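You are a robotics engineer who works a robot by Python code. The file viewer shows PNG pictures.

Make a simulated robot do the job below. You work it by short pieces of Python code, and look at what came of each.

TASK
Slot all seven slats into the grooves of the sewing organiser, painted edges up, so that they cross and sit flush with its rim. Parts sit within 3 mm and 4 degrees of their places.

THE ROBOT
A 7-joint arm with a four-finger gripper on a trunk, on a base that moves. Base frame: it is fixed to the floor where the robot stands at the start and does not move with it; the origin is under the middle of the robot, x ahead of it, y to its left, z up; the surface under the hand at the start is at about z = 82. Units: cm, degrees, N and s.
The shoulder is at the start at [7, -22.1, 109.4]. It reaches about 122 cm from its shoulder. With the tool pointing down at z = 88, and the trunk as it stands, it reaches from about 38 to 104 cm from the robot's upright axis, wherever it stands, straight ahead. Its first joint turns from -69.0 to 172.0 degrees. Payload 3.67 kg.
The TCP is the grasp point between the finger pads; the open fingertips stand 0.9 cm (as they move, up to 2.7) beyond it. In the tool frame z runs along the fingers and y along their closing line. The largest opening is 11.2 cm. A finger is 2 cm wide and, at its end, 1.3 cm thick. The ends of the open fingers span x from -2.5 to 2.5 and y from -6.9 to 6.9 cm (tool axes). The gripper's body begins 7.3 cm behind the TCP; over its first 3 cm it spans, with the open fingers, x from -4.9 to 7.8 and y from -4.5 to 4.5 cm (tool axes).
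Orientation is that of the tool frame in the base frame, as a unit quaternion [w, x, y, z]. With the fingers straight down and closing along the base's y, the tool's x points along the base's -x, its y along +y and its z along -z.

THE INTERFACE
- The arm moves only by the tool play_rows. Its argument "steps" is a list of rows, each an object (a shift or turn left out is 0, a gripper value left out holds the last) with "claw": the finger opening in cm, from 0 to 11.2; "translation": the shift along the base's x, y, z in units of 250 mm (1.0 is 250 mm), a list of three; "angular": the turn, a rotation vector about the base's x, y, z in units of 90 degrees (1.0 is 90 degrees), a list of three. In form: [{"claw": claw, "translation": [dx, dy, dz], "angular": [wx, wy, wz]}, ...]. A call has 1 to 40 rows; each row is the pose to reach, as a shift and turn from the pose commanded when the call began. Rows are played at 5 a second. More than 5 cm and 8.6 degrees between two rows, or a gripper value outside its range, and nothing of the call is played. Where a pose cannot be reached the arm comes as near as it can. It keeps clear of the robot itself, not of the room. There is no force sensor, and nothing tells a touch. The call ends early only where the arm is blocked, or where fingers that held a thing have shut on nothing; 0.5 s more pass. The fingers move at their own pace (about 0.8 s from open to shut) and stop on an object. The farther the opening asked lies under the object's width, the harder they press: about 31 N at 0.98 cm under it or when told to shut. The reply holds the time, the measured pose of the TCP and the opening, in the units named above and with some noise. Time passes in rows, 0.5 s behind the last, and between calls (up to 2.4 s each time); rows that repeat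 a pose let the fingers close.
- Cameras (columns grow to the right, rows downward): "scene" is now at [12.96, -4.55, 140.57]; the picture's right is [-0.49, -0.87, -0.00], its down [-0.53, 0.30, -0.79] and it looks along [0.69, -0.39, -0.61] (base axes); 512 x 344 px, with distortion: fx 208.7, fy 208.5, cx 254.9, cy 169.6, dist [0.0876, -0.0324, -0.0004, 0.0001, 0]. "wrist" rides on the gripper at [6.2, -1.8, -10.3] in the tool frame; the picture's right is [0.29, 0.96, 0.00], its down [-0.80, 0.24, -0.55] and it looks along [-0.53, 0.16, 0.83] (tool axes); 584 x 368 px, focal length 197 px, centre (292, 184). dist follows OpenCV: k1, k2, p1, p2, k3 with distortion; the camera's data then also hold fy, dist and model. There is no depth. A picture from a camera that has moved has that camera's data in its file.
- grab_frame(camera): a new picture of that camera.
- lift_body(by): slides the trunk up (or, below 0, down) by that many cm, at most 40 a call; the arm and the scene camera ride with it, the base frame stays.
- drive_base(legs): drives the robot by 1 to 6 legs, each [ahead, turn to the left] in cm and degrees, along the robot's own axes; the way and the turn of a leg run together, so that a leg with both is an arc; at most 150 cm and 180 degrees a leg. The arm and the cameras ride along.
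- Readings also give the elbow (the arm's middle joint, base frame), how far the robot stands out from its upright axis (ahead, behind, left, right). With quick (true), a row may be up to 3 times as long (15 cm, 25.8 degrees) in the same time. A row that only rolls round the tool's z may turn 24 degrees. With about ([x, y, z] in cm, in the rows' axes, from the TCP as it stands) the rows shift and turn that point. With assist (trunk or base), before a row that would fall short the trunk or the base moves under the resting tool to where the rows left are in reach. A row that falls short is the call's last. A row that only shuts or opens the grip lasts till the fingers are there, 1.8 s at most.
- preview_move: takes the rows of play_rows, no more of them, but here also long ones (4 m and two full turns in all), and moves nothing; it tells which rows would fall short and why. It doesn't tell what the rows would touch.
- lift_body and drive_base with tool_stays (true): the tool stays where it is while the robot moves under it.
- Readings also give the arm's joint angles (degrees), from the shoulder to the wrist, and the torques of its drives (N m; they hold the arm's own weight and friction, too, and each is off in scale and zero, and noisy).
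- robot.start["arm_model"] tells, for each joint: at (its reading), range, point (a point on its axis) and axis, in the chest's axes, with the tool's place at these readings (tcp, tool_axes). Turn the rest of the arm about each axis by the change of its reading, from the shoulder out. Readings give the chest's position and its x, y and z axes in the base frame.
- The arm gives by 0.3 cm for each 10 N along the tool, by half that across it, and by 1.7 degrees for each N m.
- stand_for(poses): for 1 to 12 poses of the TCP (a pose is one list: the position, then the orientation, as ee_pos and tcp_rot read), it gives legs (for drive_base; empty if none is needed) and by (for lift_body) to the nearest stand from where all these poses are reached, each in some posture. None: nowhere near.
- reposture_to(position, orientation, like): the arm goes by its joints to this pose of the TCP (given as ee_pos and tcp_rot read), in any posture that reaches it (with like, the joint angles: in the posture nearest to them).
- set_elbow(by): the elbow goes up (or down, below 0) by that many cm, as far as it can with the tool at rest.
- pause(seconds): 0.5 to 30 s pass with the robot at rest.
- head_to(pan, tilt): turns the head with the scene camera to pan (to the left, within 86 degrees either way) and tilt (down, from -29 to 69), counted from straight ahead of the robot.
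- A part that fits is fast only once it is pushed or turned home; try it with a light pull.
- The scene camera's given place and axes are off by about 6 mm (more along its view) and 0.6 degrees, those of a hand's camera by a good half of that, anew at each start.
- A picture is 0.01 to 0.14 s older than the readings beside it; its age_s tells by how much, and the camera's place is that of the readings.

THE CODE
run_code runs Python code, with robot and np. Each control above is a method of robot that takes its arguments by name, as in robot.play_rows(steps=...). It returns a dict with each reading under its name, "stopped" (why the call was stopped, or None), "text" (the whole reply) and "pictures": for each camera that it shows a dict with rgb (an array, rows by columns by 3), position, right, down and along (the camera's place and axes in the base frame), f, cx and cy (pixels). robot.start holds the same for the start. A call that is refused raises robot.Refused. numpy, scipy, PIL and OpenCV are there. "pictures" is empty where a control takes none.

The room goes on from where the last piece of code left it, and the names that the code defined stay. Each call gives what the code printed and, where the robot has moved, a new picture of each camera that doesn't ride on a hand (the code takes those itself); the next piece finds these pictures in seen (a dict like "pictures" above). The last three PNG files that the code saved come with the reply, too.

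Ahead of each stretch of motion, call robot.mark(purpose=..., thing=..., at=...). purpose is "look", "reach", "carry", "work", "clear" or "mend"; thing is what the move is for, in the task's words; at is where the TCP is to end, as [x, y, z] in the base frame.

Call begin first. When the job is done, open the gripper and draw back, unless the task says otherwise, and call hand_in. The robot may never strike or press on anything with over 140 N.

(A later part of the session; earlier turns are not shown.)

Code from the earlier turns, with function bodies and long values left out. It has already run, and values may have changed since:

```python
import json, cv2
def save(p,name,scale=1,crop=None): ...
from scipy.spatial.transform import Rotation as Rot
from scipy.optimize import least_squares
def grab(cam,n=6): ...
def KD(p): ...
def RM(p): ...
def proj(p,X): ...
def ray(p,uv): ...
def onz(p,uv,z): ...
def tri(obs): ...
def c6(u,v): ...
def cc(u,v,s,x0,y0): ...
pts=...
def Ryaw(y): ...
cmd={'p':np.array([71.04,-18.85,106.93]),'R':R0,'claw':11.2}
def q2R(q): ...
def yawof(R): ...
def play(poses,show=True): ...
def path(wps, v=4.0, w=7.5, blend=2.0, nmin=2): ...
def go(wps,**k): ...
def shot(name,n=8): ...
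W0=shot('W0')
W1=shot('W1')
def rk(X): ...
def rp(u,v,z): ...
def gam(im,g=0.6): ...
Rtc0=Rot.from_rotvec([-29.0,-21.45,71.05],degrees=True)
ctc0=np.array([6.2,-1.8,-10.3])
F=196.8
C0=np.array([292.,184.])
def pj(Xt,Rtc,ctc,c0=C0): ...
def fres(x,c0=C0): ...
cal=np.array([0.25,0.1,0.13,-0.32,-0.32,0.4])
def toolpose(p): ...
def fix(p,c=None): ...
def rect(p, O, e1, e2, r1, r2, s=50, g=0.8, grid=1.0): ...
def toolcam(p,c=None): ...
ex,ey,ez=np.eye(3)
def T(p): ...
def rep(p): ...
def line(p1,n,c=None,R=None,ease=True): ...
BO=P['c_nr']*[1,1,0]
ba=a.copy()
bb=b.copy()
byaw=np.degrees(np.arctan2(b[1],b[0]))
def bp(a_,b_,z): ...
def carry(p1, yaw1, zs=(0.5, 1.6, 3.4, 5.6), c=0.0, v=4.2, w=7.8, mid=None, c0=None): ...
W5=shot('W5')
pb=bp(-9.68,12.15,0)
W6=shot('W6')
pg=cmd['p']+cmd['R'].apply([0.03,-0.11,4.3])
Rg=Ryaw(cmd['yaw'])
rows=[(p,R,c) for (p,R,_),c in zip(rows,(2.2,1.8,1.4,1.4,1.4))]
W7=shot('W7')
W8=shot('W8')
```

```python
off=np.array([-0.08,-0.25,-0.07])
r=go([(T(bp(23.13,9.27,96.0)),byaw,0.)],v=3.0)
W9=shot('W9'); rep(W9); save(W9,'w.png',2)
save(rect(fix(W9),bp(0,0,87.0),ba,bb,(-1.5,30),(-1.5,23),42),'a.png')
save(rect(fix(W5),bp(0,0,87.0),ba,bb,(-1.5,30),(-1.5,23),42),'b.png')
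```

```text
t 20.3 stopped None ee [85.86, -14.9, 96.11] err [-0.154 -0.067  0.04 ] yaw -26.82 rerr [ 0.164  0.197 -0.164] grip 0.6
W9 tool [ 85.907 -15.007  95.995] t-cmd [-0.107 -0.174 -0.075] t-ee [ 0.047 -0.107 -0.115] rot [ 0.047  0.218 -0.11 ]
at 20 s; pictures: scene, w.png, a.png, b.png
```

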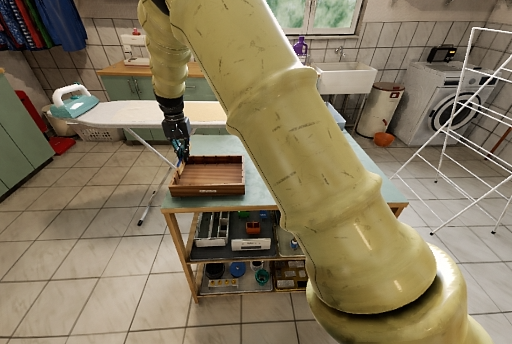

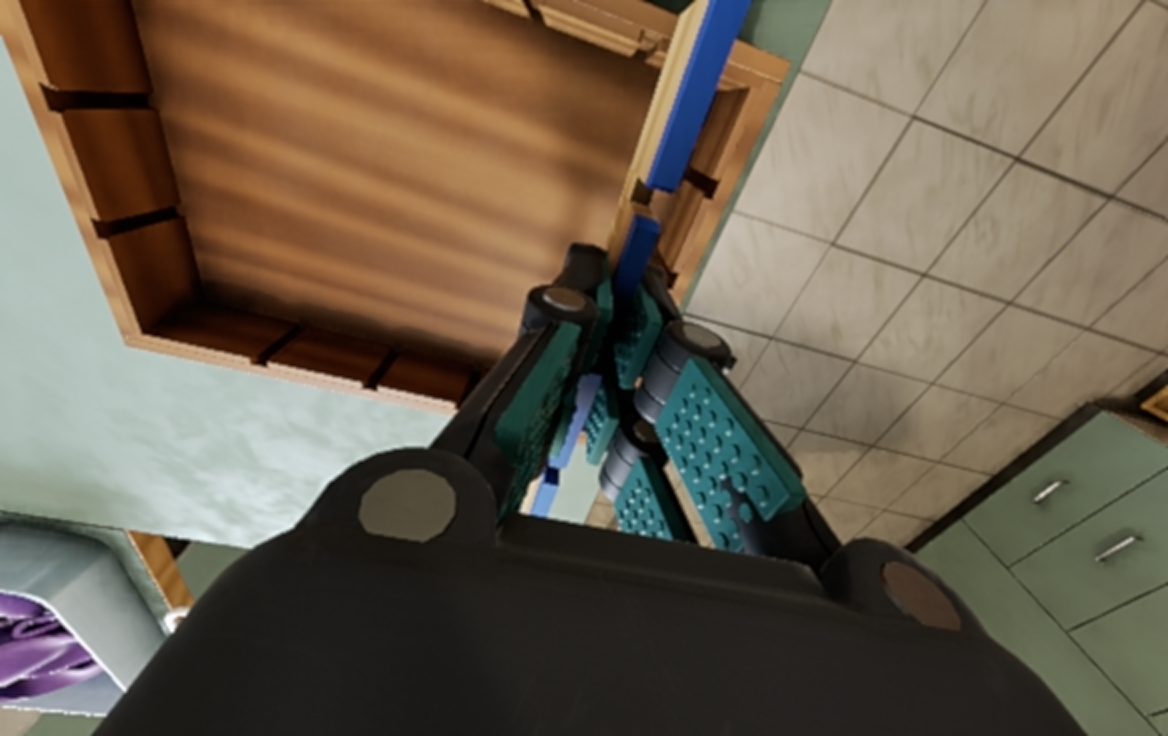

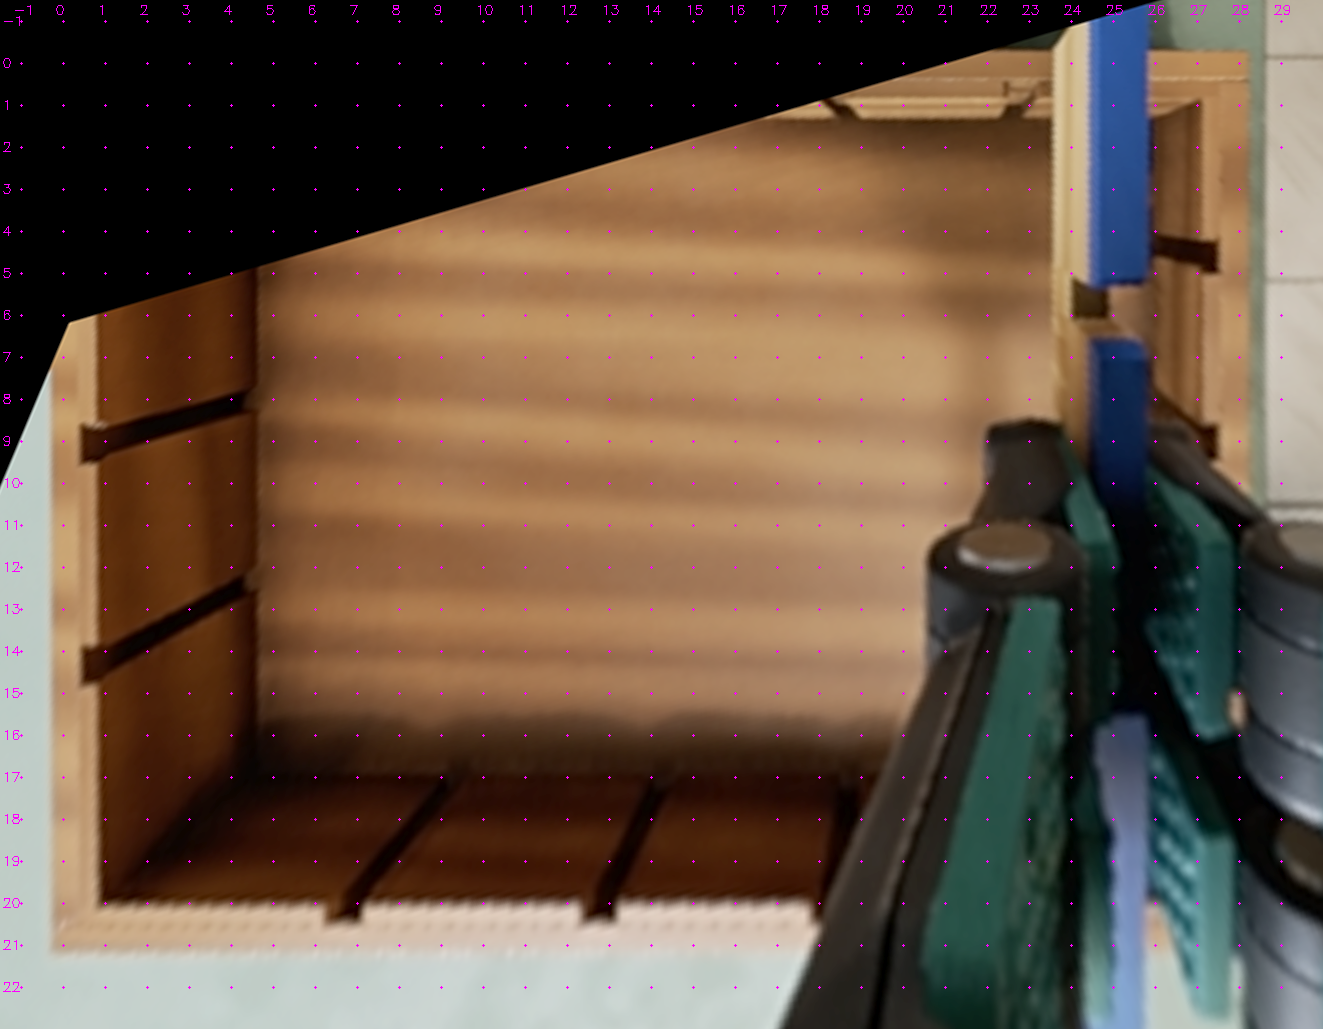

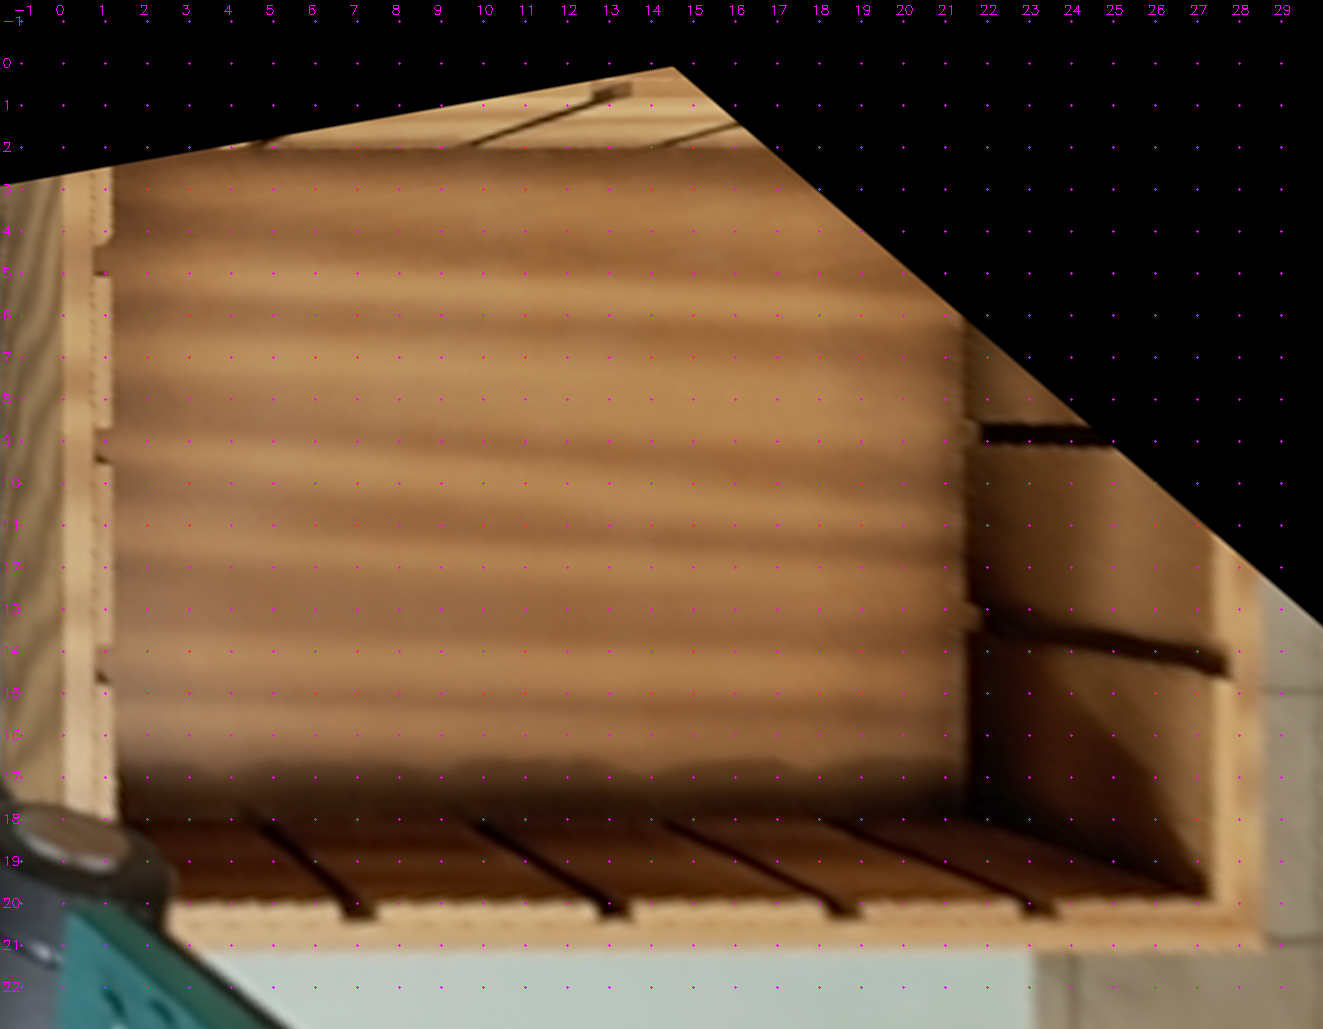

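```python
from scipy.ndimage import map_coordinates, gaussian_filter
def mk(polys):
    m=np.zeros((368,584),np.uint8)
    for P_ in polys: cv2.fillPoly(m,[(np.array(P_)/2).astype(np.int32)],1)
    return cv2.dilate(m,np.ones((7,7),np.uint8))>0
body=[(95,736),(200,580),(290,525),(340,465),(410,445),(470,462),(500,512),(820,560),(860,535),(920,550),(970,610),(1090,736)]
closed=[(425,450),(520,325),(528,288),(555,280),(570,242),(605,245),(665,265),(682,320),(715,325),(733,365),(805,475),(840,545),(820,570),(495,520)]
held=[(680,0),(755,0),(650,275),(603,250)]
open0=[[(158,245),(290,232),(370,198),(422,210),(418,370),(392,400),(392,455),(290,530),(210,470)],[(795,320),(850,350),(990,450),(940,570),(780,565),(718,435)]]
open1=[[(277,243),(360,238),(430,203),(472,220),(460,340),(425,450),(315,490),(280,300)],[(755,300),(800,325),(915,410),(895,540),(735,555),(688,415)]]
half=[(400,450),(478,300),(482,272),(520,268),(538,232),(580,235),(690,268),(765,340),(840,545),(820,570),(495,520)]
M_held=mk([body,closed,held]);M_closed=mk([body,closed]);M_half=mk([body,half,closed])
W0['mask']=mk([body]+open0);W1['mask']=mk([body]+open1);W5['mask']=M_closed;W6['mask']=M_half
for W in (W7,W8,W9): W['mask']=M_held
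# box params
names=['x','y','yaw','z','LA','LB','t','gd','gm','gw','D','H','A1','A2','A3','A4','B1','B2','B3']
bx=np.array([BO[0],BO[1],byaw,87.0,28.35,21.3,1.17,0.45,0.85,0.66,4.5,5.2,6.9,13.0,18.45,23.1,4.75,9.2,14.55])
def bframe(b):
    y=np.radians(b[2]);eb=np.array([np.cos(y),np.sin(y),0]);ea=np.array([-eb[1],eb[0],0]);return np.array([b[0],b[1],b[3]]),np.array([ea,eb,[0,0,1.]])
def b2w(b,X): O,E=bframe(b); return O+np.array(X,float)@E
def w2b(b,X): O,E=bframe(b); return (np.array(X,float)-O)@E.T
def edges(b):
    LA,LB,t,gd,gm,gw,D,H=b[4:12];A=b[12:16];B=b[16:19];E=[]
    def add(p,q,n,kind,m=0.15): E.append((np.array(p,float),np.array(q,float),n,kind,m))
    for sw,(L1,L2,G) in enumerate([(LA,LB,A),(LB,LA,B)]):
        f=(lambda s,d,z:(s,d,z)) if sw==0 else (lambda s,d,z:(d,s,z))
        for d0,sg in ((0,1),(L2,-1)):
            add(f(0,d0,0),f(L1,d0,0),24,'out',.02)
            add(f(0,d0,-H),f(L1,d0,-H),10,'bot',.04)
            ss=np.r_[t,np.c_[G-gm/2,G+gm/2].ravel(),L1-t].reshape(-1,2)
            for s0,s1 in ss:
                add(f(s0,d0+sg*t,0),f(s1,d0+sg*t,0),5,'in'); add(f(s0,d0+sg*t,-D),f(s1,d0+sg*t,-D),3,'floor',.2)
            for g in G:
                add(f(g-gm/2,d0+sg*(t-gd),0),f(g+gm/2,d0+sg*(t-gd),0),1,'gback')
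                for k in (-1,1):
                    add(f(g+k*gm/2,d0+sg*(t-gd),0),f(g+k*gm/2,d0+sg*t,0),2,'gside',.4)
                    add(f(g+k*gw/2,d0+sg*t,-.6),f(g+k*gw/2,d0+sg*t,-D),4,'gvert',.2)
    P_=[];Dn=[];Kd=[]
    for p,q,n,kind,m in E:
        for u in (np.linspace(m,1-m,n) if n>1 else [.5]): P_.append(p+(q-p)*u);Dn.append((q-p)/np.linalg.norm(q-p));Kd.append(kind)
    return np.array(P_),np.array(Dn),np.array(Kd)
def solids(b,placed):
    LA,LB,t,gd,gm,gw,D,H=b[4:12]
    S=[((0,0,-H),(LA,t,0)),((0,LB-t,-H),(LA,LB,0)),((0,0,-H),(t,LB,0)),((LA-t,0,-H),(LA,LB,0)),((0,0,-H),(LA,LB,-D))]
    S=[(np.array(l)+.02,np.array(h)-.02) for l,h in S]
    for k in placed:
        g=b[names.index(k)]
        S.append((np.array((g-.65,.3,-D)),np.array((g+.65,LB-.3,.1))) if k[0]=='A' else (np.array((.3,g-.65,-D)),np.array((LA-.3,g+.65,.1))))
    return S
def visible(P_,C,S):
    d=C-P_;ok=np.ones(len(P_),bool)
    for l,h in S:
        t1=(l-P_)/d;t2=(h-P_)/d;tn=np.minimum(t1,t2).max(1);tf=np.maximum(t1,t2).min(1);ok&=~((tn<tf)&(tf>0)&(tn<1))
    return ok
def vpose(p,dv):
    if 'tp' not in p: p['tp']=toolpose(p)
    t,Rt=p['tp']; return t+dv[:3],Rot.from_rotvec(dv[3:],degrees=True)*Rt
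def vproj(p,dv,c,X):
    t,Rt=vpose(p,dv);Rc=Rt*Rot.from_rotvec(c[:3],degrees=True)*Rtc0;C=t+Rt.apply(ctc0+c[3:6])
    Xc=(X-C)@Rc.as_matrix(); return Xc[:,:2]/np.maximum(Xc[:,2:],.01)*F+[291.5,183.5],C,Xc[:,2]
def findedge(im,uv,n,tg,rng,thr=4):
    s=np.arange(-rng-1,rng+1.01,.25);out=[]
    Q=uv[:,None,None,:]+s[None,:,None,None]*n[:,None,None,:]+np.array([-.8,0,.8])[None,None,:,None]*tg[:,None,None,:]
    pr=np.stack([map_coordinates(im[...,k],[Q[...,1],Q[...,0]],order=3,mode='nearest').mean(2) for k in range(3)],-1)
    g=np.linalg.norm(pr[:,4:]-pr[:,:-4],axis=-1);sg=s[2:-2]
    i=(g*np.exp(-.5*(sg/(rng*1.2))**2)).argmax(1);N=np.arange(len(i))
    for _ in range(3):
        i=np.clip(i,1,len(sg)-2); i=i+np.where(g[N,i+1]>g[N,i],1,np.where(g[N,i-1]>g[N,i],-1,0))
    ok=(i>0)&(i<len(sg)-1);i=np.clip(i,1,len(sg)-2)
    a_,b_,c_=g[N,i-1],g[N,i],g[N,i+1];d=sg[i]+.25*np.clip(.5*(a_-c_)/(a_-2*b_+c_-1e-9),-1,1)
    return d,ok&(b_>thr),b_
def lin(p):
    if 'lin' not in p: p['lin']=255*(p['rgb']/255.)**1.0
    return p['lin']
def measure(p,dv,c,b,rng,kinds=None):
    P_,Dn,Kd=edges(b);uv,C,z=vproj(p,dv,c,b2w(b,P_));uv2,_,_=vproj(p,dv,c,b2w(b,P_+Dn*.05))
    ok=(z>2)&(uv[:,0]>4)&(uv[:,0]<579)&(uv[:,1]>4)&(uv[:,1]<363)&visible(P_,w2b(b,C),solids(b,p.get('placed',[])))
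    if kinds: ok&=np.isin(Kd,kinds)
    idx=np.where(ok)[0];idx=idx[~p['mask'][uv[idx,1].round().astype(int),uv[idx,0].round().astype(int)]]
    tg=uv2[idx]-uv[idx];tg/=np.linalg.norm(tg,axis=1)[:,None];n=np.c_[-tg[:,1],tg[:,0]]
    d,ok,st=findedge(lin(p),uv[idx],n,tg,rng,10)
    wt=np.minimum(1,st/35.)*np.where(np.isin(Kd[idx],['floor','bot']),.5,1)
    return idx[ok],(uv[idx]+d[:,None]*n)[ok],n[ok],wt[ok]
def fitview(p,b,c,dv=None,sig=(.15,.15),sched=((5,['out','in']),(3,['out','in']),(2,None),(1.5,None),(1.2,None))):
    dv=np.zeros(6) if dv is None else dv;Xw=b2w(b,edges(b)[0])
    for rng,kinds in sched:
        idx,m,n,wt=measure(p,dv,c,b,rng,kinds)
        def f(x):
            r=((vproj(p,x,c,Xw[idx])[0]-m)*n).sum(1)*wt/.4
            return np.r_[np.sign(r)*np.sqrt(np.log1p(r*r)) if rng<3 else np.sign(r)*np.sqrt(2*(np.sqrt(1+r*r)-1)),x[:3]/sig[0],x[3:]/sig[1]]
        so=least_squares(f,dv);dv=so.x
    p['dv']=dv;p['sd']=np.sqrt(np.diag(np.linalg.inv(so.jac.T@so.jac)));p['n']=len(idx);p['rms']=np.median(np.abs(((vproj(p,dv,c,Xw[idx])[0]-m)*n).sum(1)));return dv
fx0=np.r_[.87,1.69,2.49,4.35,2.44,.557,-.01,.15]
def bundle(V,b,c,sched):
    x=np.r_[b,c,fx0,np.concatenate([p.get('dv',np.zeros(6)) for p in V])];nb=len(b)
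    for rng,kinds in sched:
        b,c=x[:nb],x[nb:nb+6];dvs=x[nb+14:].reshape(-1,6)
        Ms=[measure(p,dv,c,b,rng,kinds) for p,dv in zip(V,dvs)];b0=b.copy()
        def f(x):
            b,c=x[:nb],x[nb:nb+6];dvs=x[nb+14:].reshape(-1,6)
            key=b.tobytes()
            if f.k!=key: f.k=key;f.X=b2w(b,edges(b)[0])
            R_=[]
            for p,dv,(idx,m,n,wt) in zip(V,dvs,Ms):
                r=((vproj(p,dv,c,f.X[idx])[0]-m)*n).sum(1)*wt/.4
                R_+=[np.sign(r)*np.sqrt(np.log1p(r*r)) if rng<3 else np.sign(r)*np.sqrt(2*(np.sqrt(1+r*r)-1)),dv[:3]/.08,dv[3:]/.13]
            k2=x[nb:nb+14].tobytes()
            if f.k2!=k2: f.k2=k2;f.fr=fres(x[nb:nb+14],C0-.5)
            return np.concatenate(R_+[f.fr,(b-b0)/.5])
        f.k=None;f.k2=None
        so=least_squares(f,x,max_nfev=15);x=so.x
    for p,dv,M in zip(V,x[nb+14:].reshape(-1,6),Ms): p['dv']=dv; print(p['name'],len(M[0]),dv)
    sd=np.sqrt(np.diag(np.linalg.inv(so.jac.T@so.jac)))
    print({k:(round(float(v),3),round(float(s),3)) for k,v,s in zip(names,x,sd)});print('cal',x[nb:nb+14],sd[nb:nb+6])
    return x[:nb],x[nb:nb+6]
V=[W0,W1,W5,W6,W7,W8,W9]
import time;t0=time.time()
bx1,cal1=bundle(V,bx,cal,((4,['out','in']),(3,['out','in','floor','bot']),(2,None),(1.5,None),(1.2,None)))
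print(time.time()-t0)
def overlay(p,b,c,s=3,crop=None):
    im=cv2.resize(gam(p['rgb'],.75),None,fx=s,fy=s,interpolation=cv2.INTER_CUBIC)
    idx,m,n,wt=measure(p,p['dv'],c,b,1.2);uv=vproj(p,p['dv'],c,b2w(b,edges(b)[0][idx]))[0]
    for a_,b_ in zip(uv,m):
        cv2.circle(im,tuple((((a_+.5)*s-.5)*8).round().astype(int).tolist()),10,(0,255,0) if np.linalg.norm(a_-b_)<.5 else (255,0,0),-1,cv2.LINE_AA,3)
    return im if crop is None else im[crop[1]*s:crop[3]*s,crop[0]*s:crop[2]*s]
save(overlay(W9,bx1,cal1,3,(0,0,430,240)),'a.png');save(overlay(W0,bx1,cal1,5,(150,30,380,250)),'b.png');save(overlay(W8,bx1,cal1,4,(330,0,584,250)),'c.png')
```

```text
W0 229 [ 0.075 -0.133  0.196 -0.062 -0.318 -0.056]
W1 100 [ 0.004  0.046  0.044  0.057  0.076 -0.122]
W5 190 [-0.042 -0.056 -0.081  0.302  0.025 -0.058]
W6 109 [-0.013  0.031 -0.013  0.084  0.063  0.034]
W7 79 [-0.004  0.05  -0.117  0.002  0.056  0.061]
W8 138 [ 0.038  0.025  0.065  0.126  0.024 -0.02 ]
W9 137 [-0.059  0.037 -0.093 -0.192 -0.153  0.127]
{'x': (67.386, 0.045), 'y': (-31.738, 0.038), 'yaw': (-26.646, 0.075), 'z': (87.143, 0.118), 'LA': (28.56, 0.062), 'LB': (20.833, 0.047), 't': (1.128, 0.006), 'gd': (0.393, 0.01), 'gm': (0.919, 0.012), 'gw': (0.632, 0.016), 'D': (4.37, 0.029), 'H': (5.292, 0.041), 'A1': (6.952, 0.019), 'A2': (12.992, 0.03), 'A3': (18.461, 0.041), 'A4': (23.146, 0.054), 'B1': (4.914, 0.025), 'B2': (9.431, 0.032), 'B3': (14.041, 0.034)}
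cal [ 0.173  0.089  0.107 -0.305 -0.354  0.414  0.867  1.69   2.496  4.347  2.448  0.558 -0.007  0.152] [0.057 0.069 0.063 0.028 0.018 0.105]
7.124746799468994
at 20 s; pictures: a.png, b.png, c.png
```

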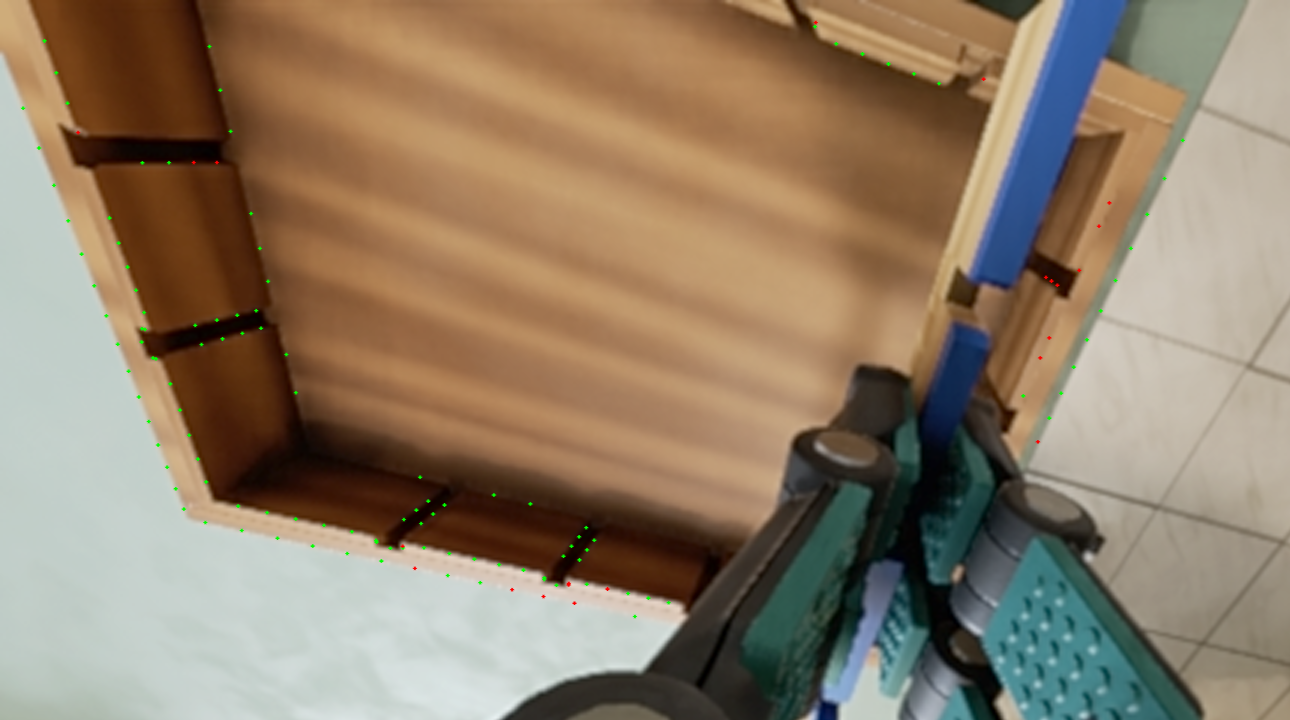

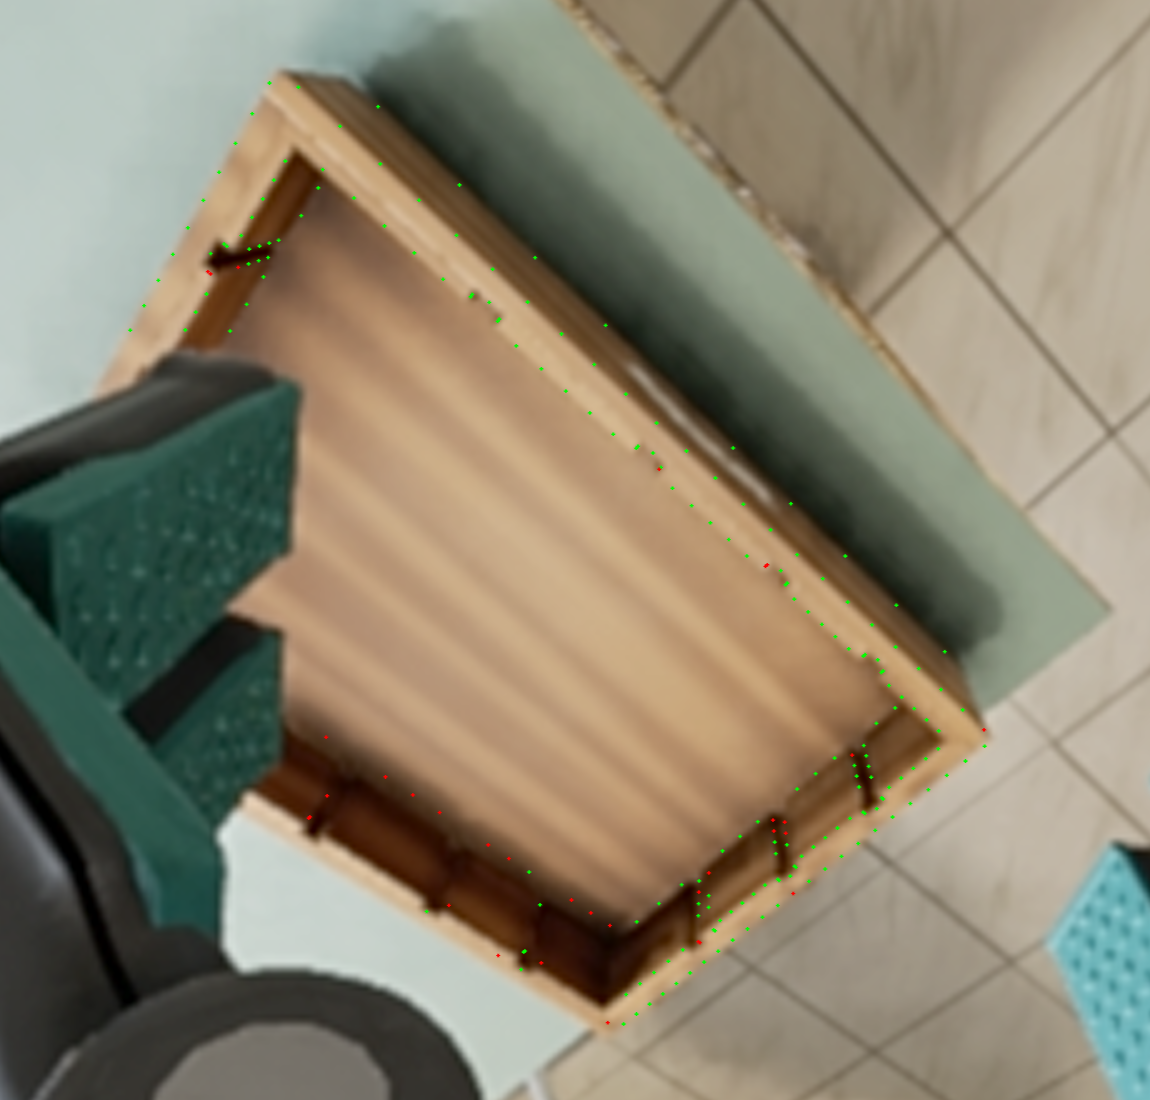

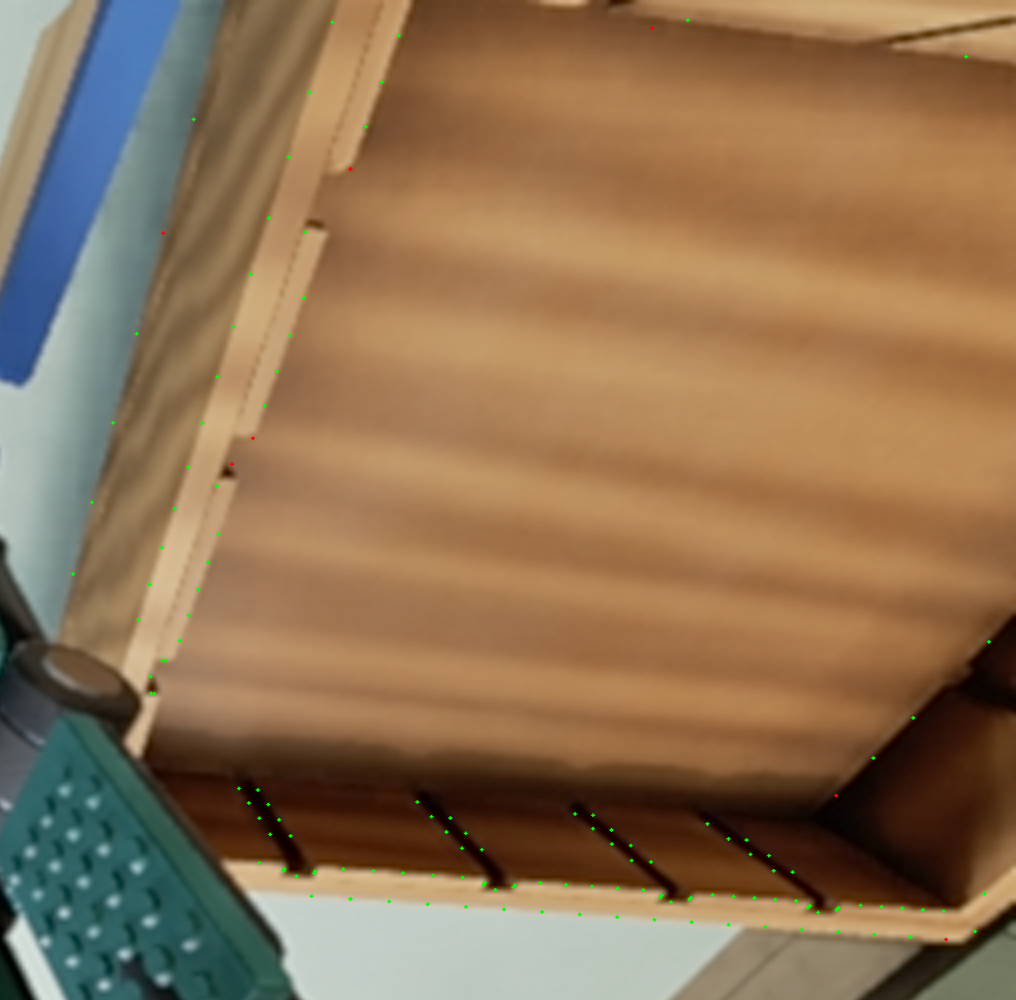

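```python
def mp(b,k):
    LA,LB,t,gd=b[4:8];e=t-gd
    D_={'c_nr':(0,0),'c_nl':(LA,0),'c_fl':(LA,LB),'c_fr':(0,LB),'i_nr':(t,t),'i_nl':(LA-t,t),'i_fl':(LA-t,LB-t),'i_fr':(t,LB-t)}
    if k in D_: return (*D_[k],0)
    if k[-1]=='m': e=t-gd/2
    i=int(k[1])-1
    return {'n':lambda:(b[12+i],e,0),'f':lambda:(b[12+i],LB-e,0),'r':lambda:(e,b[16+i],0),'l':lambda:(LA-e,b[16+i],0)}[k[0]]()
def r2uv(p,x,y): return proj(fix(p),bp(x/42-1.5,y/42-1.5,87.0))[0]
man=[(W9,{k:r2uv(W9,*v) for k,v in {'c_fr':(54,949),'i_fr':(101,903),'c_nl':(1248,52),'i_nl':(1200,100),'r2':(81,443),'r3':(83,667),'f1':(343,921),'f2':(599,920),'l1':(1218,257),'l2':(1218,443),'n4':(1023,81)}.items()}),
(W5,{k:r2uv(W5,*v) for k,v in {'r1':(94,259),'r2':(95,445),'r3':(96,664),'f1':(359,919),'f2':(615,918),'f3':(844,916),'f4':(1040,915),'i_fl':(1213,899),'c_fl':(1266,948),'l3':(1230,662),'n2':(612,82)}.items()}),
(W0,{(k if '_' in k else k+'m'):cc(*v,5,150,30) for k,v in pts.items()})]
def f(x):
    b=x[:19];R_=[(b-bx)/np.r_[5,5,5,5,1,1,.1,.05,np.ones(11)]]
    for (p,D_),dv in zip(man,x[19:].reshape(-1,6)):
        R_+=[((vproj(p,dv,cal,b2w(b,[mp(b,k) for k in D_]))[0]-np.array(list(D_.values())))/.5).ravel(),dv[:3]/.08,dv[3:]/.13]
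    return np.concatenate(R_)
so=least_squares(f,np.r_[bx,np.zeros(18)]);print(dict(zip(names,so.x.round(3).tolist())),so.x[19:].reshape(-1,6),np.std(so.fun))
bx2=so.x[:19].copy()
for (p,_),dv in zip(man,so.x[19:].reshape(-1,6)): p['dv']=dv
for p in (W1,W6,W7,W8): print(fitview(p,bx2,cal,sig=(.08,.13)),p['n'],p['rms'])
bx1,cal1=bundle(V,bx2,cal,((1.8,None),(1.5,None),(1.5,None),(1.2,None)))
save(overlay(W9,bx1,cal1,3,(0,0,430,240)),'a.png');save(overlay(W0,bx1,cal1,5,(150,30,380,250)),'b.png');save(overlay(W8,bx1,cal1,4,(330,0,584,250)),'c.png')
```

```text
{'x': 67.167, 'y': -31.529, 'yaw': -26.562, 'z': 87.247, 'LA': 28.106, 'LB': 21.07, 't': 1.134, 'gd': 0.452, 'gm': 0.85, 'gw': 0.66, 'D': 4.5, 'H': 5.2, 'A1': 6.84, 'A2': 12.882, 'A3': 18.299, 'A4': 22.864, 'B1': 4.818, 'B2': 9.176, 'B3': 14.422} [[ 0.049  0.008 -0.007 -0.059 -0.019  0.013]
 [ 0.009  0.023  0.029 -0.002  0.052 -0.076]
 [-0.058 -0.031 -0.022 -0.022  0.034  0.049]] 0.47614981114277943
[ 0.099  0.225  0.012  0.11   0.114 -0.028] 102 0.25353581532149605
[ 0.135  0.15  -0.016  0.161  0.062  0.153] 118 0.17691041541101177
[ 0.079  0.152 -0.046  0.003  0.03   0.152] 79 0.2590426927079087
[0.167 0.131 0.099 0.04  0.121 0.063] 144 0.11962563857191977
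W0 260 [-0.156 -0.047 -0.001 -0.06  -0.007  0.017]
W1 98 [ 0.036  0.054  0.057  0.047  0.069 -0.089]
W5 204 [-0.048 -0.026 -0.028  0.034 -0.051 -0.094]
W6 117 [0.016 0.004 0.013 0.062 0.004 0.029]
W7 83 [ 0.026  0.019 -0.091  0.015 -0.013  0.059]
W8 151 [ 0.071  0.015  0.067  0.    -0.077 -0.054]
W9 178 [ 0.054 -0.019 -0.017 -0.032 -0.045 -0.001]
{'x': (67.039, 0.043), 'y': (-31.604, 0.038), 'yaw': (-26.621, 0.072), 'z': (87.174, 0.117), 'LA': (28.263, 0.06), 'LB': (21.234, 0.046), 't': (1.119, 0.005), 'gd': (0.409, 0.009), 'gm': (0.905, 0.009), 'gw': (0.633, 0.011), 'D': (4.352, 0.026), 'H': (5.308, 0.04), 'A1': (6.918, 0.018), 'A2': (12.934, 0.029), 'A3': (18.345, 0.04), 'A4': (22.959, 0.049), 'B1': (4.839, 0.015), 'B2': (9.245, 0.022), 'B3': (14.456, 0.033)}
cal [ 0.263  0.088  0.172 -0.308 -0.327  0.417  0.865  1.686  2.487  4.343  2.446  0.558 -0.013  0.151] [0.055 0.063 0.063 0.028 0.017 0.104]
at 20 s; pictures: a.png, b.png, c.png
```

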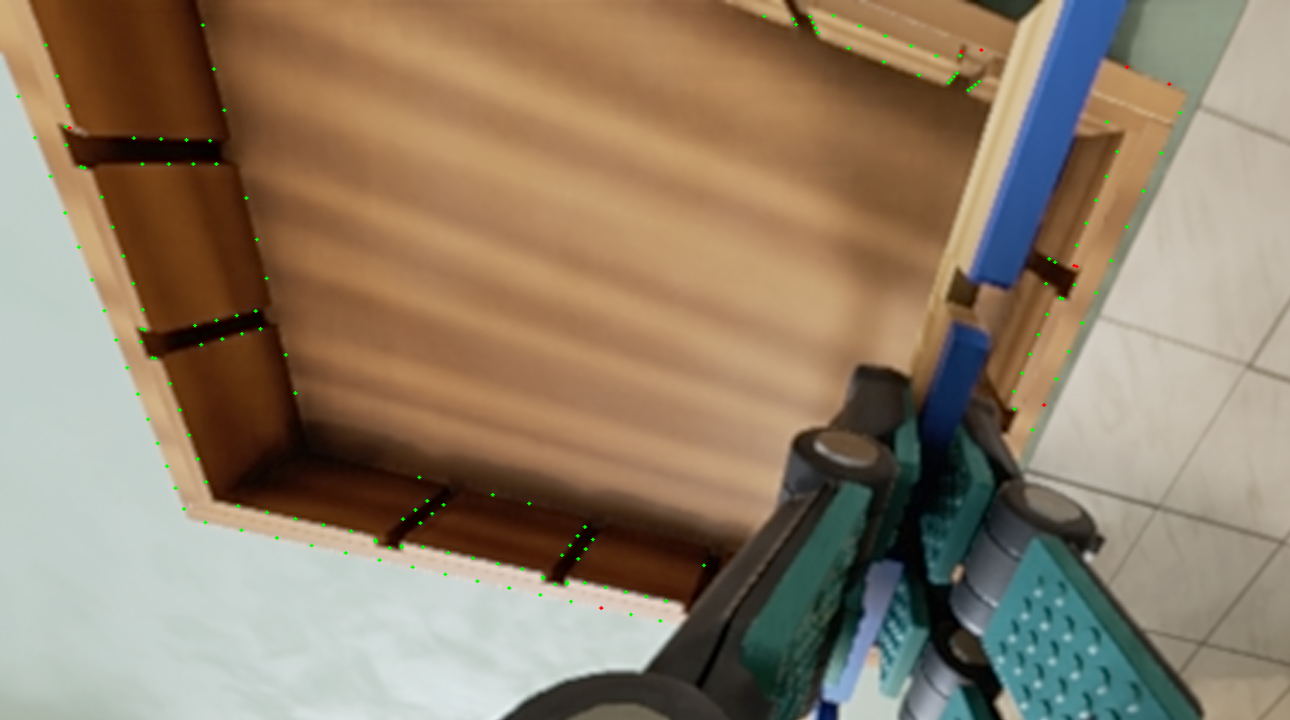

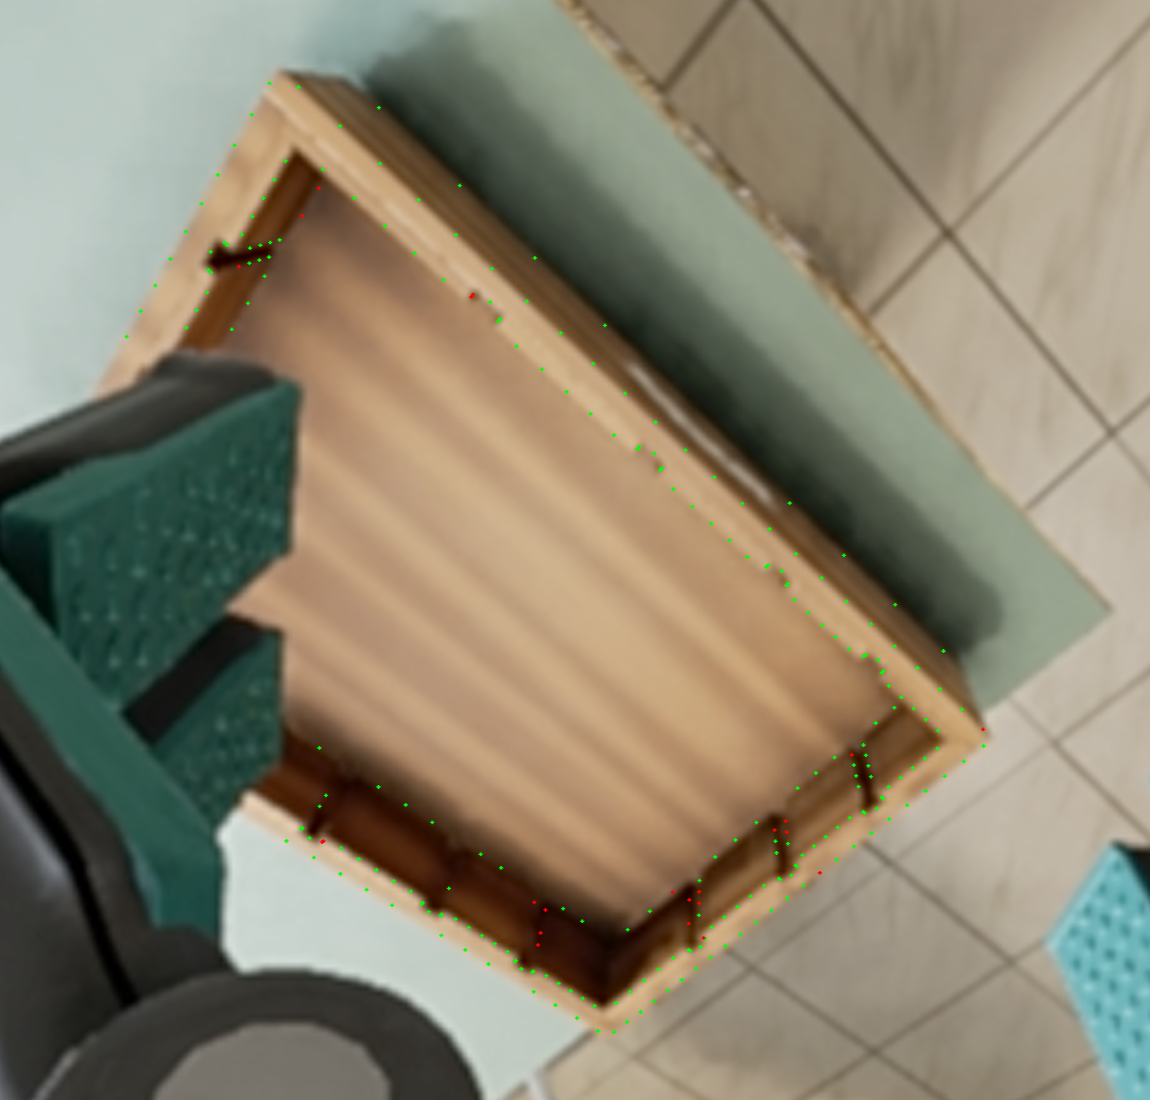

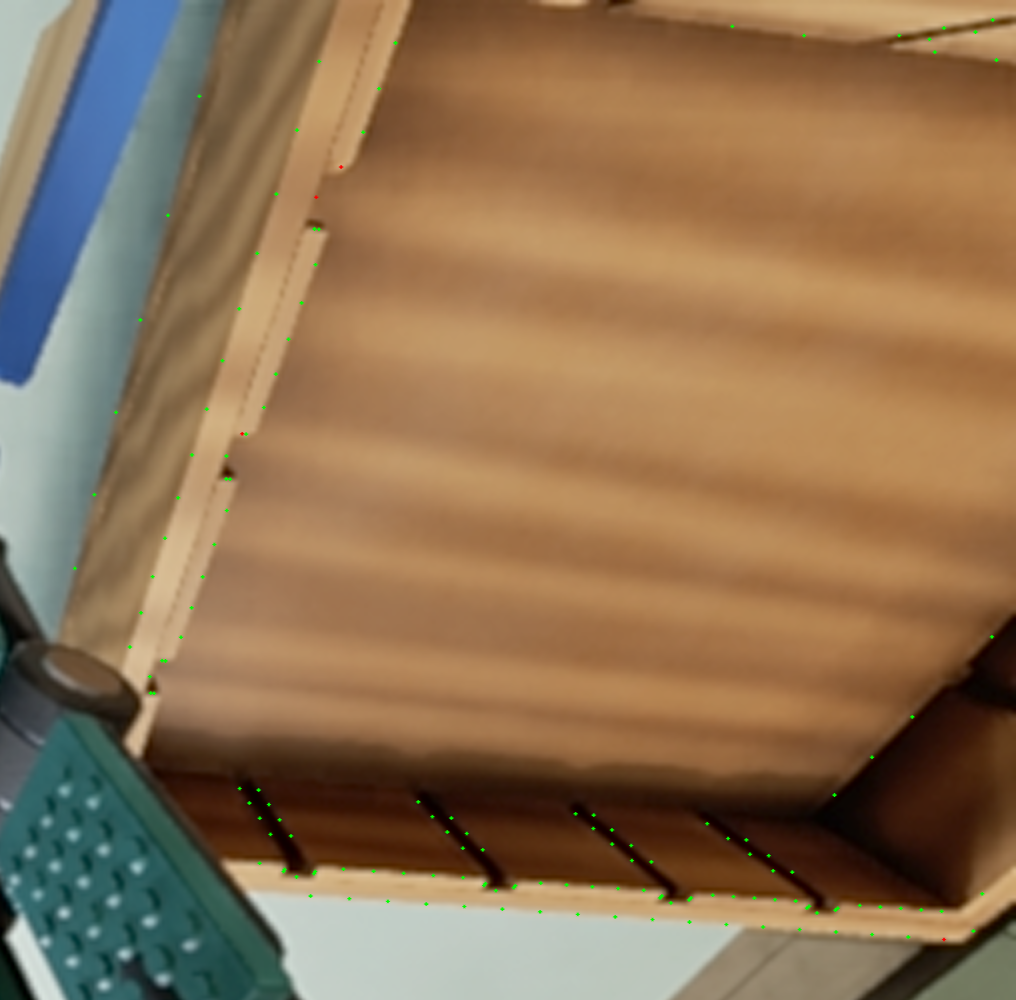

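```python
bx=bx1.copy();cal=cal1.copy()
def inbox(p):
    t,Rt=vpose(p,p['dv']);O,E=bframe(bx);return w2b(bx,t),Rt
def prof(p,O,e,rng,e2,w2,n=9):
    s=np.arange(rng[0],rng[1],.01);q=toolcam(p);acc=0
    for o in np.linspace(-w2,w2,n):
        uv=proj(q,O+s[:,None]*e+o*e2);acc=acc+np.stack([map_coordinates(p['rgb'][...,k].astype(float),[uv[:,1],uv[:,0]],order=3,mode='nearest') for k in range(3)],1)/n
    g=np.linalg.norm(np.gradient(acc,axis=0),axis=1)
    from scipy.signal import find_peaks
    i,_=find_peaks(g,height=1.2,prominence=.6);return [(round(float(s[k]),2),round(float(g[k]),1)) for k in i]
for W,z in ((W6,4.1),(W7,-.2),(W9,-.2)):
    print(W['name'])
    for x in (7,5.6,-6.5): print(x,prof(W,np.array([x,0,z]),ey,(-1.1,.6),ex,.5))
    print('along',prof(W,np.array([0,0.12 if z<0 else -.05,z]),ex,(-7,7),ey,.1))
t,Rt=inbox(W9);print(t,(Rt*Ryaw(bx[2]).inv()).as_rotvec(degrees=True))
for p in V:
    t,Rt=vpose(p,p['dv']);print(p['name'],t-p['cmd']['p'],t-p['ee'],(Rt*p['cmd']['R'].inv()).as_rotvec(degrees=True))
save(rect(toolcam(W9),np.array([0,-0.3,0]),-ex,ez,(-10,0),(-1,6),100),'a.png')
save(gam(W7['rgb']),'b.png',10,(290,0,400,130))
```

```text
W6
7 [(-0.71, 8.4), (-0.61, 2.9), (-0.51, 4.7), (-0.39, 11.2), (-0.29, 10.0), (0.3, 4.8)]
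5.6 [(-0.73, 7.5), (-0.54, 4.2), (-0.41, 8.8), (-0.3, 7.2), (0.28, 4.2)]
-6.5 [(-1.01, 4.9), (-0.84, 8.2), (-0.59, 4.9), (-0.45, 7.3), (0.14, 2.0)]
along [(-5.55, 11.2), (-5.32, 1.5), (-4.98, 3.6), (-4.65, 5.3), (-0.39, 7.6), (0.01, 3.9), (0.49, 7.5), (0.62, 7.9), (4.0, 8.4), (4.19, 9.2), (4.38, 2.8), (4.57, 1.4), (4.83, 7.7), (4.98, 2.7)]
W7
7 [(-0.93, 2.5), (-0.85, 11.9), (-0.73, 3.0), (-0.62, 4.5), (-0.42, 14.0), (-0.32, 15.6), (0.3, 7.0)]
5.6 [(-0.85, 11.3), (-0.74, 2.2), (-0.63, 4.2), (-0.42, 12.1), (-0.32, 7.8), (0.29, 9.0)]
-6.5 [(-1.05, 1.7), (-0.79, 14.9), (-0.45, 7.4), (-0.32, 14.8), (0.3, 1.6)]
along [(-5.53, 14.2), (-4.95, 3.8), (-4.63, 6.2), (-2.25, 1.4), (-0.38, 9.3), (0.56, 6.4), (3.98, 4.5), (4.21, 9.7), (4.85, 6.9), (4.97, 6.3)]
W9
7 [(-1.07, 2.6), (-0.94, 2.3), (-0.85, 26.2), (-0.72, 6.6), (-0.62, 5.0), (-0.42, 20.9), (-0.3, 8.2), (0.3, 8.5), (0.49, 1.4)]
5.6 [(-0.94, 1.3), (-0.85, 21.6), (-0.74, 5.9), (-0.64, 4.5), (-0.41, 17.6), (-0.29, 7.9), (0.31, 8.5), (0.49, 2.1)]
-6.5 [(-0.79, 20.1), (-0.42, 8.0), (0.28, 5.0)]
along [(-5.54, 11.6), (-4.94, 3.7), (-4.68, 3.9), (-1.79, 1.5), (-0.39, 7.0), (3.97, 4.3), (4.21, 8.7), (4.87, 16.3), (4.95, 8.5)]
[23.299  9.488  8.804] [ 0.015  0.173 -0.148]
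W0 [-0.182 -0.075  0.009] [-0.182 -0.075  0.009] [-0.072 -0.016 -0.041]
W1 [-0.074 -0.234 -0.062] [ 0.046 -0.164 -0.002] [-0.197  0.25  -0.135]
W5 [-0.027 -0.283 -0.076] [-0.027 -0.283 -0.076] [-0.067  0.061  0.044]
W6 [ 0.007 -0.258 -0.073] [-0.126 -0.316  0.007] [0.109 0.333 0.421]
W7 [-0.075 -0.239 -0.063] [ 0.018 -0.28  -0.103] [0.02  0.006 0.052]
W8 [-0.081 -0.245 -0.104] [-0.001 -0.314 -0.124] [-0.033 -0.145  0.   ]
W9 [-0.052 -0.193 -0.092] [ 0.101 -0.126 -0.132] [ 0.015  0.173 -0.111]
at 20 s; pictures: a.png, b.png
```

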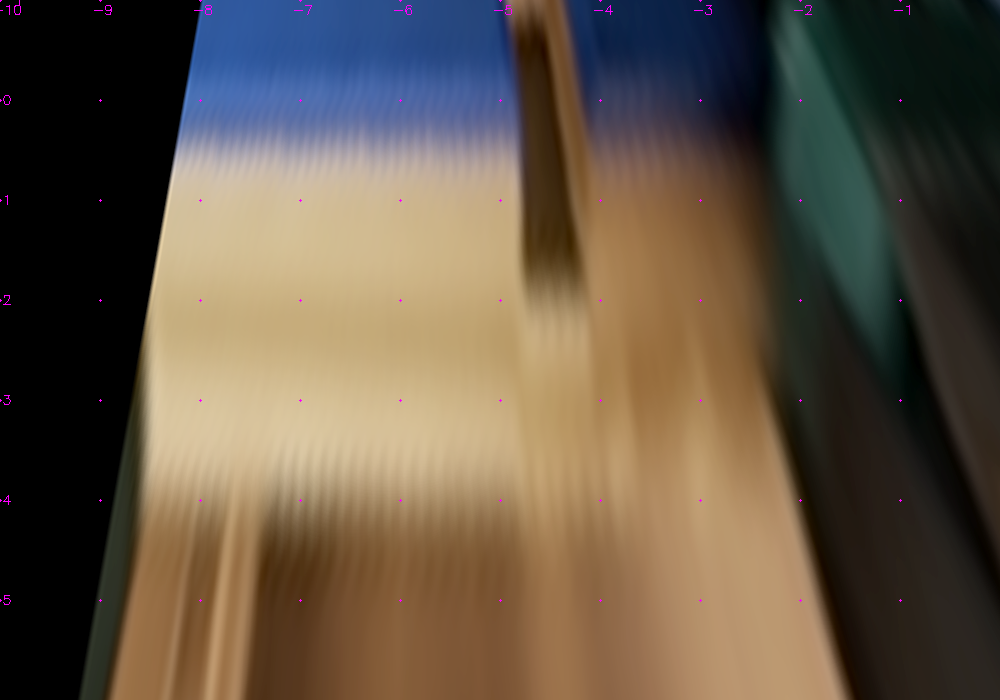

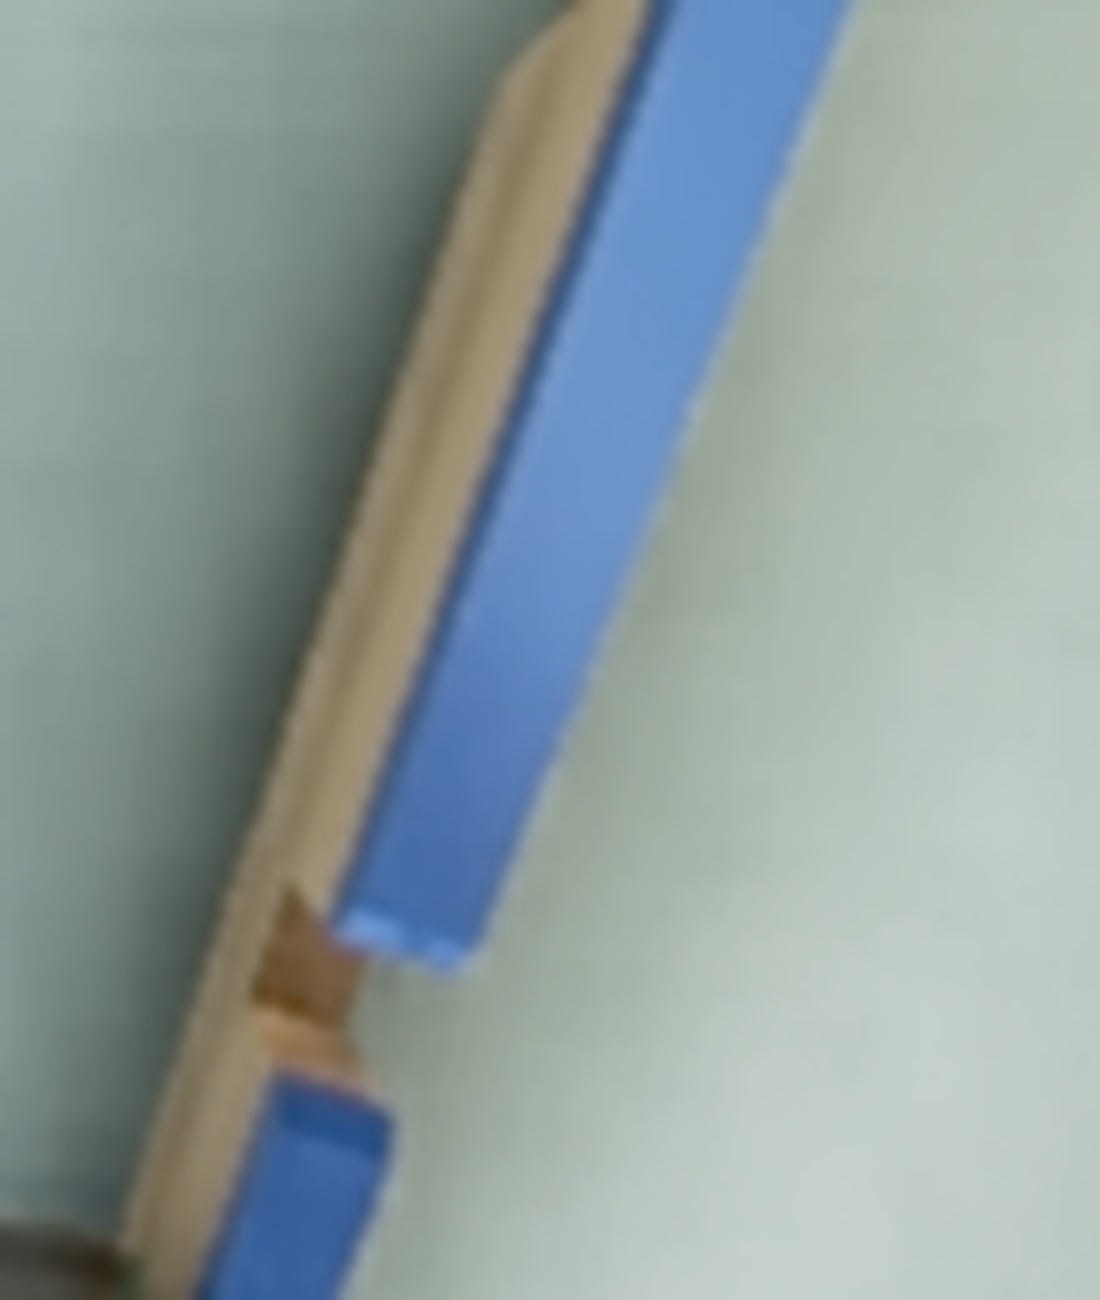

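```python
placed=[]
def look(name,mask=None,**k):
    p=shot(name);p['mask']=M_held if mask is None else mask;p['placed']=list(placed)
    fitview(p,bx,cal,sig=(.12,.13),sched=k.get('sched',((2.5,['out','in']),(2,None),(1.5,None),(1.2,None))))
    t,Rt=inbox(p);O,E=bframe(bx);y0=bx[2]+90*np.round((yawof(Rt)-bx[2])/90)
    p['t']=t;p['rot']=E@(Rt*Ryaw(y0).inv()).as_rotvec(degrees=True)
    print(name,'tcp in box',t,'rot(a,b,z)',p['rot'],'dv',p['dv'],'sd',p['sd'],'n',p['n'],'med',round(p['rms'],2),'true-cmd',vpose(p,p['dv'])[0]-cmd['p']);return p
def target(p,ab,z,zb=4.15):
    # commanded TCP position that puts the tool-axis point zb below the TCP at box coords ab, with the TCP at height z
    t,Rt=vpose(p,p['dv']);cur=w2b(bx,t+Rt.apply([0,0,zb]));O,E=bframe(bx)
    return cmd['p']+np.array([ab[0]-cur[0],ab[1]-cur[1],z-w2b(bx,t)[2]])@E
G=lambda k:bx[names.index(k)]
p1=target(W9,(G('A4'),9.33),4.75); cmd['yaw']+=0.1
r=play(line(p1,5,R=Ryaw(cmd['yaw'])))
Wa=look('b_low'); print(r['joint torques']); save(overlay(Wa,bx,cal,3,(0,0,460,280)),'a.png'); save(gam(Wa['rgb'],.8),'b.png',10,(280,0,400,80))
```

```text
t 21.8 stopped None ee [85.73, -15.07, 92.16] err [-0.002 -0.003  0.144] yaw -26.82 rerr [ 0.164  0.197 -0.264] grip 0.6
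b_low tcp in box [23.026  9.366  4.862] rot(a,b,z) [ 0.22  -0.06  -0.145] dv [ 0.112  0.125 -0.057  0.066  0.066  0.025] sd [0.011 0.014 0.016 0.056 0.082 0.022] n 141 med 0.18 true-cmd [-0.003 -0.149  0.02 ]
[46.17, 3.25, -2.23, -13.88, -0.21, -0.17, 0.28]
at 22 s; pictures: scene, a.png, b.png
```

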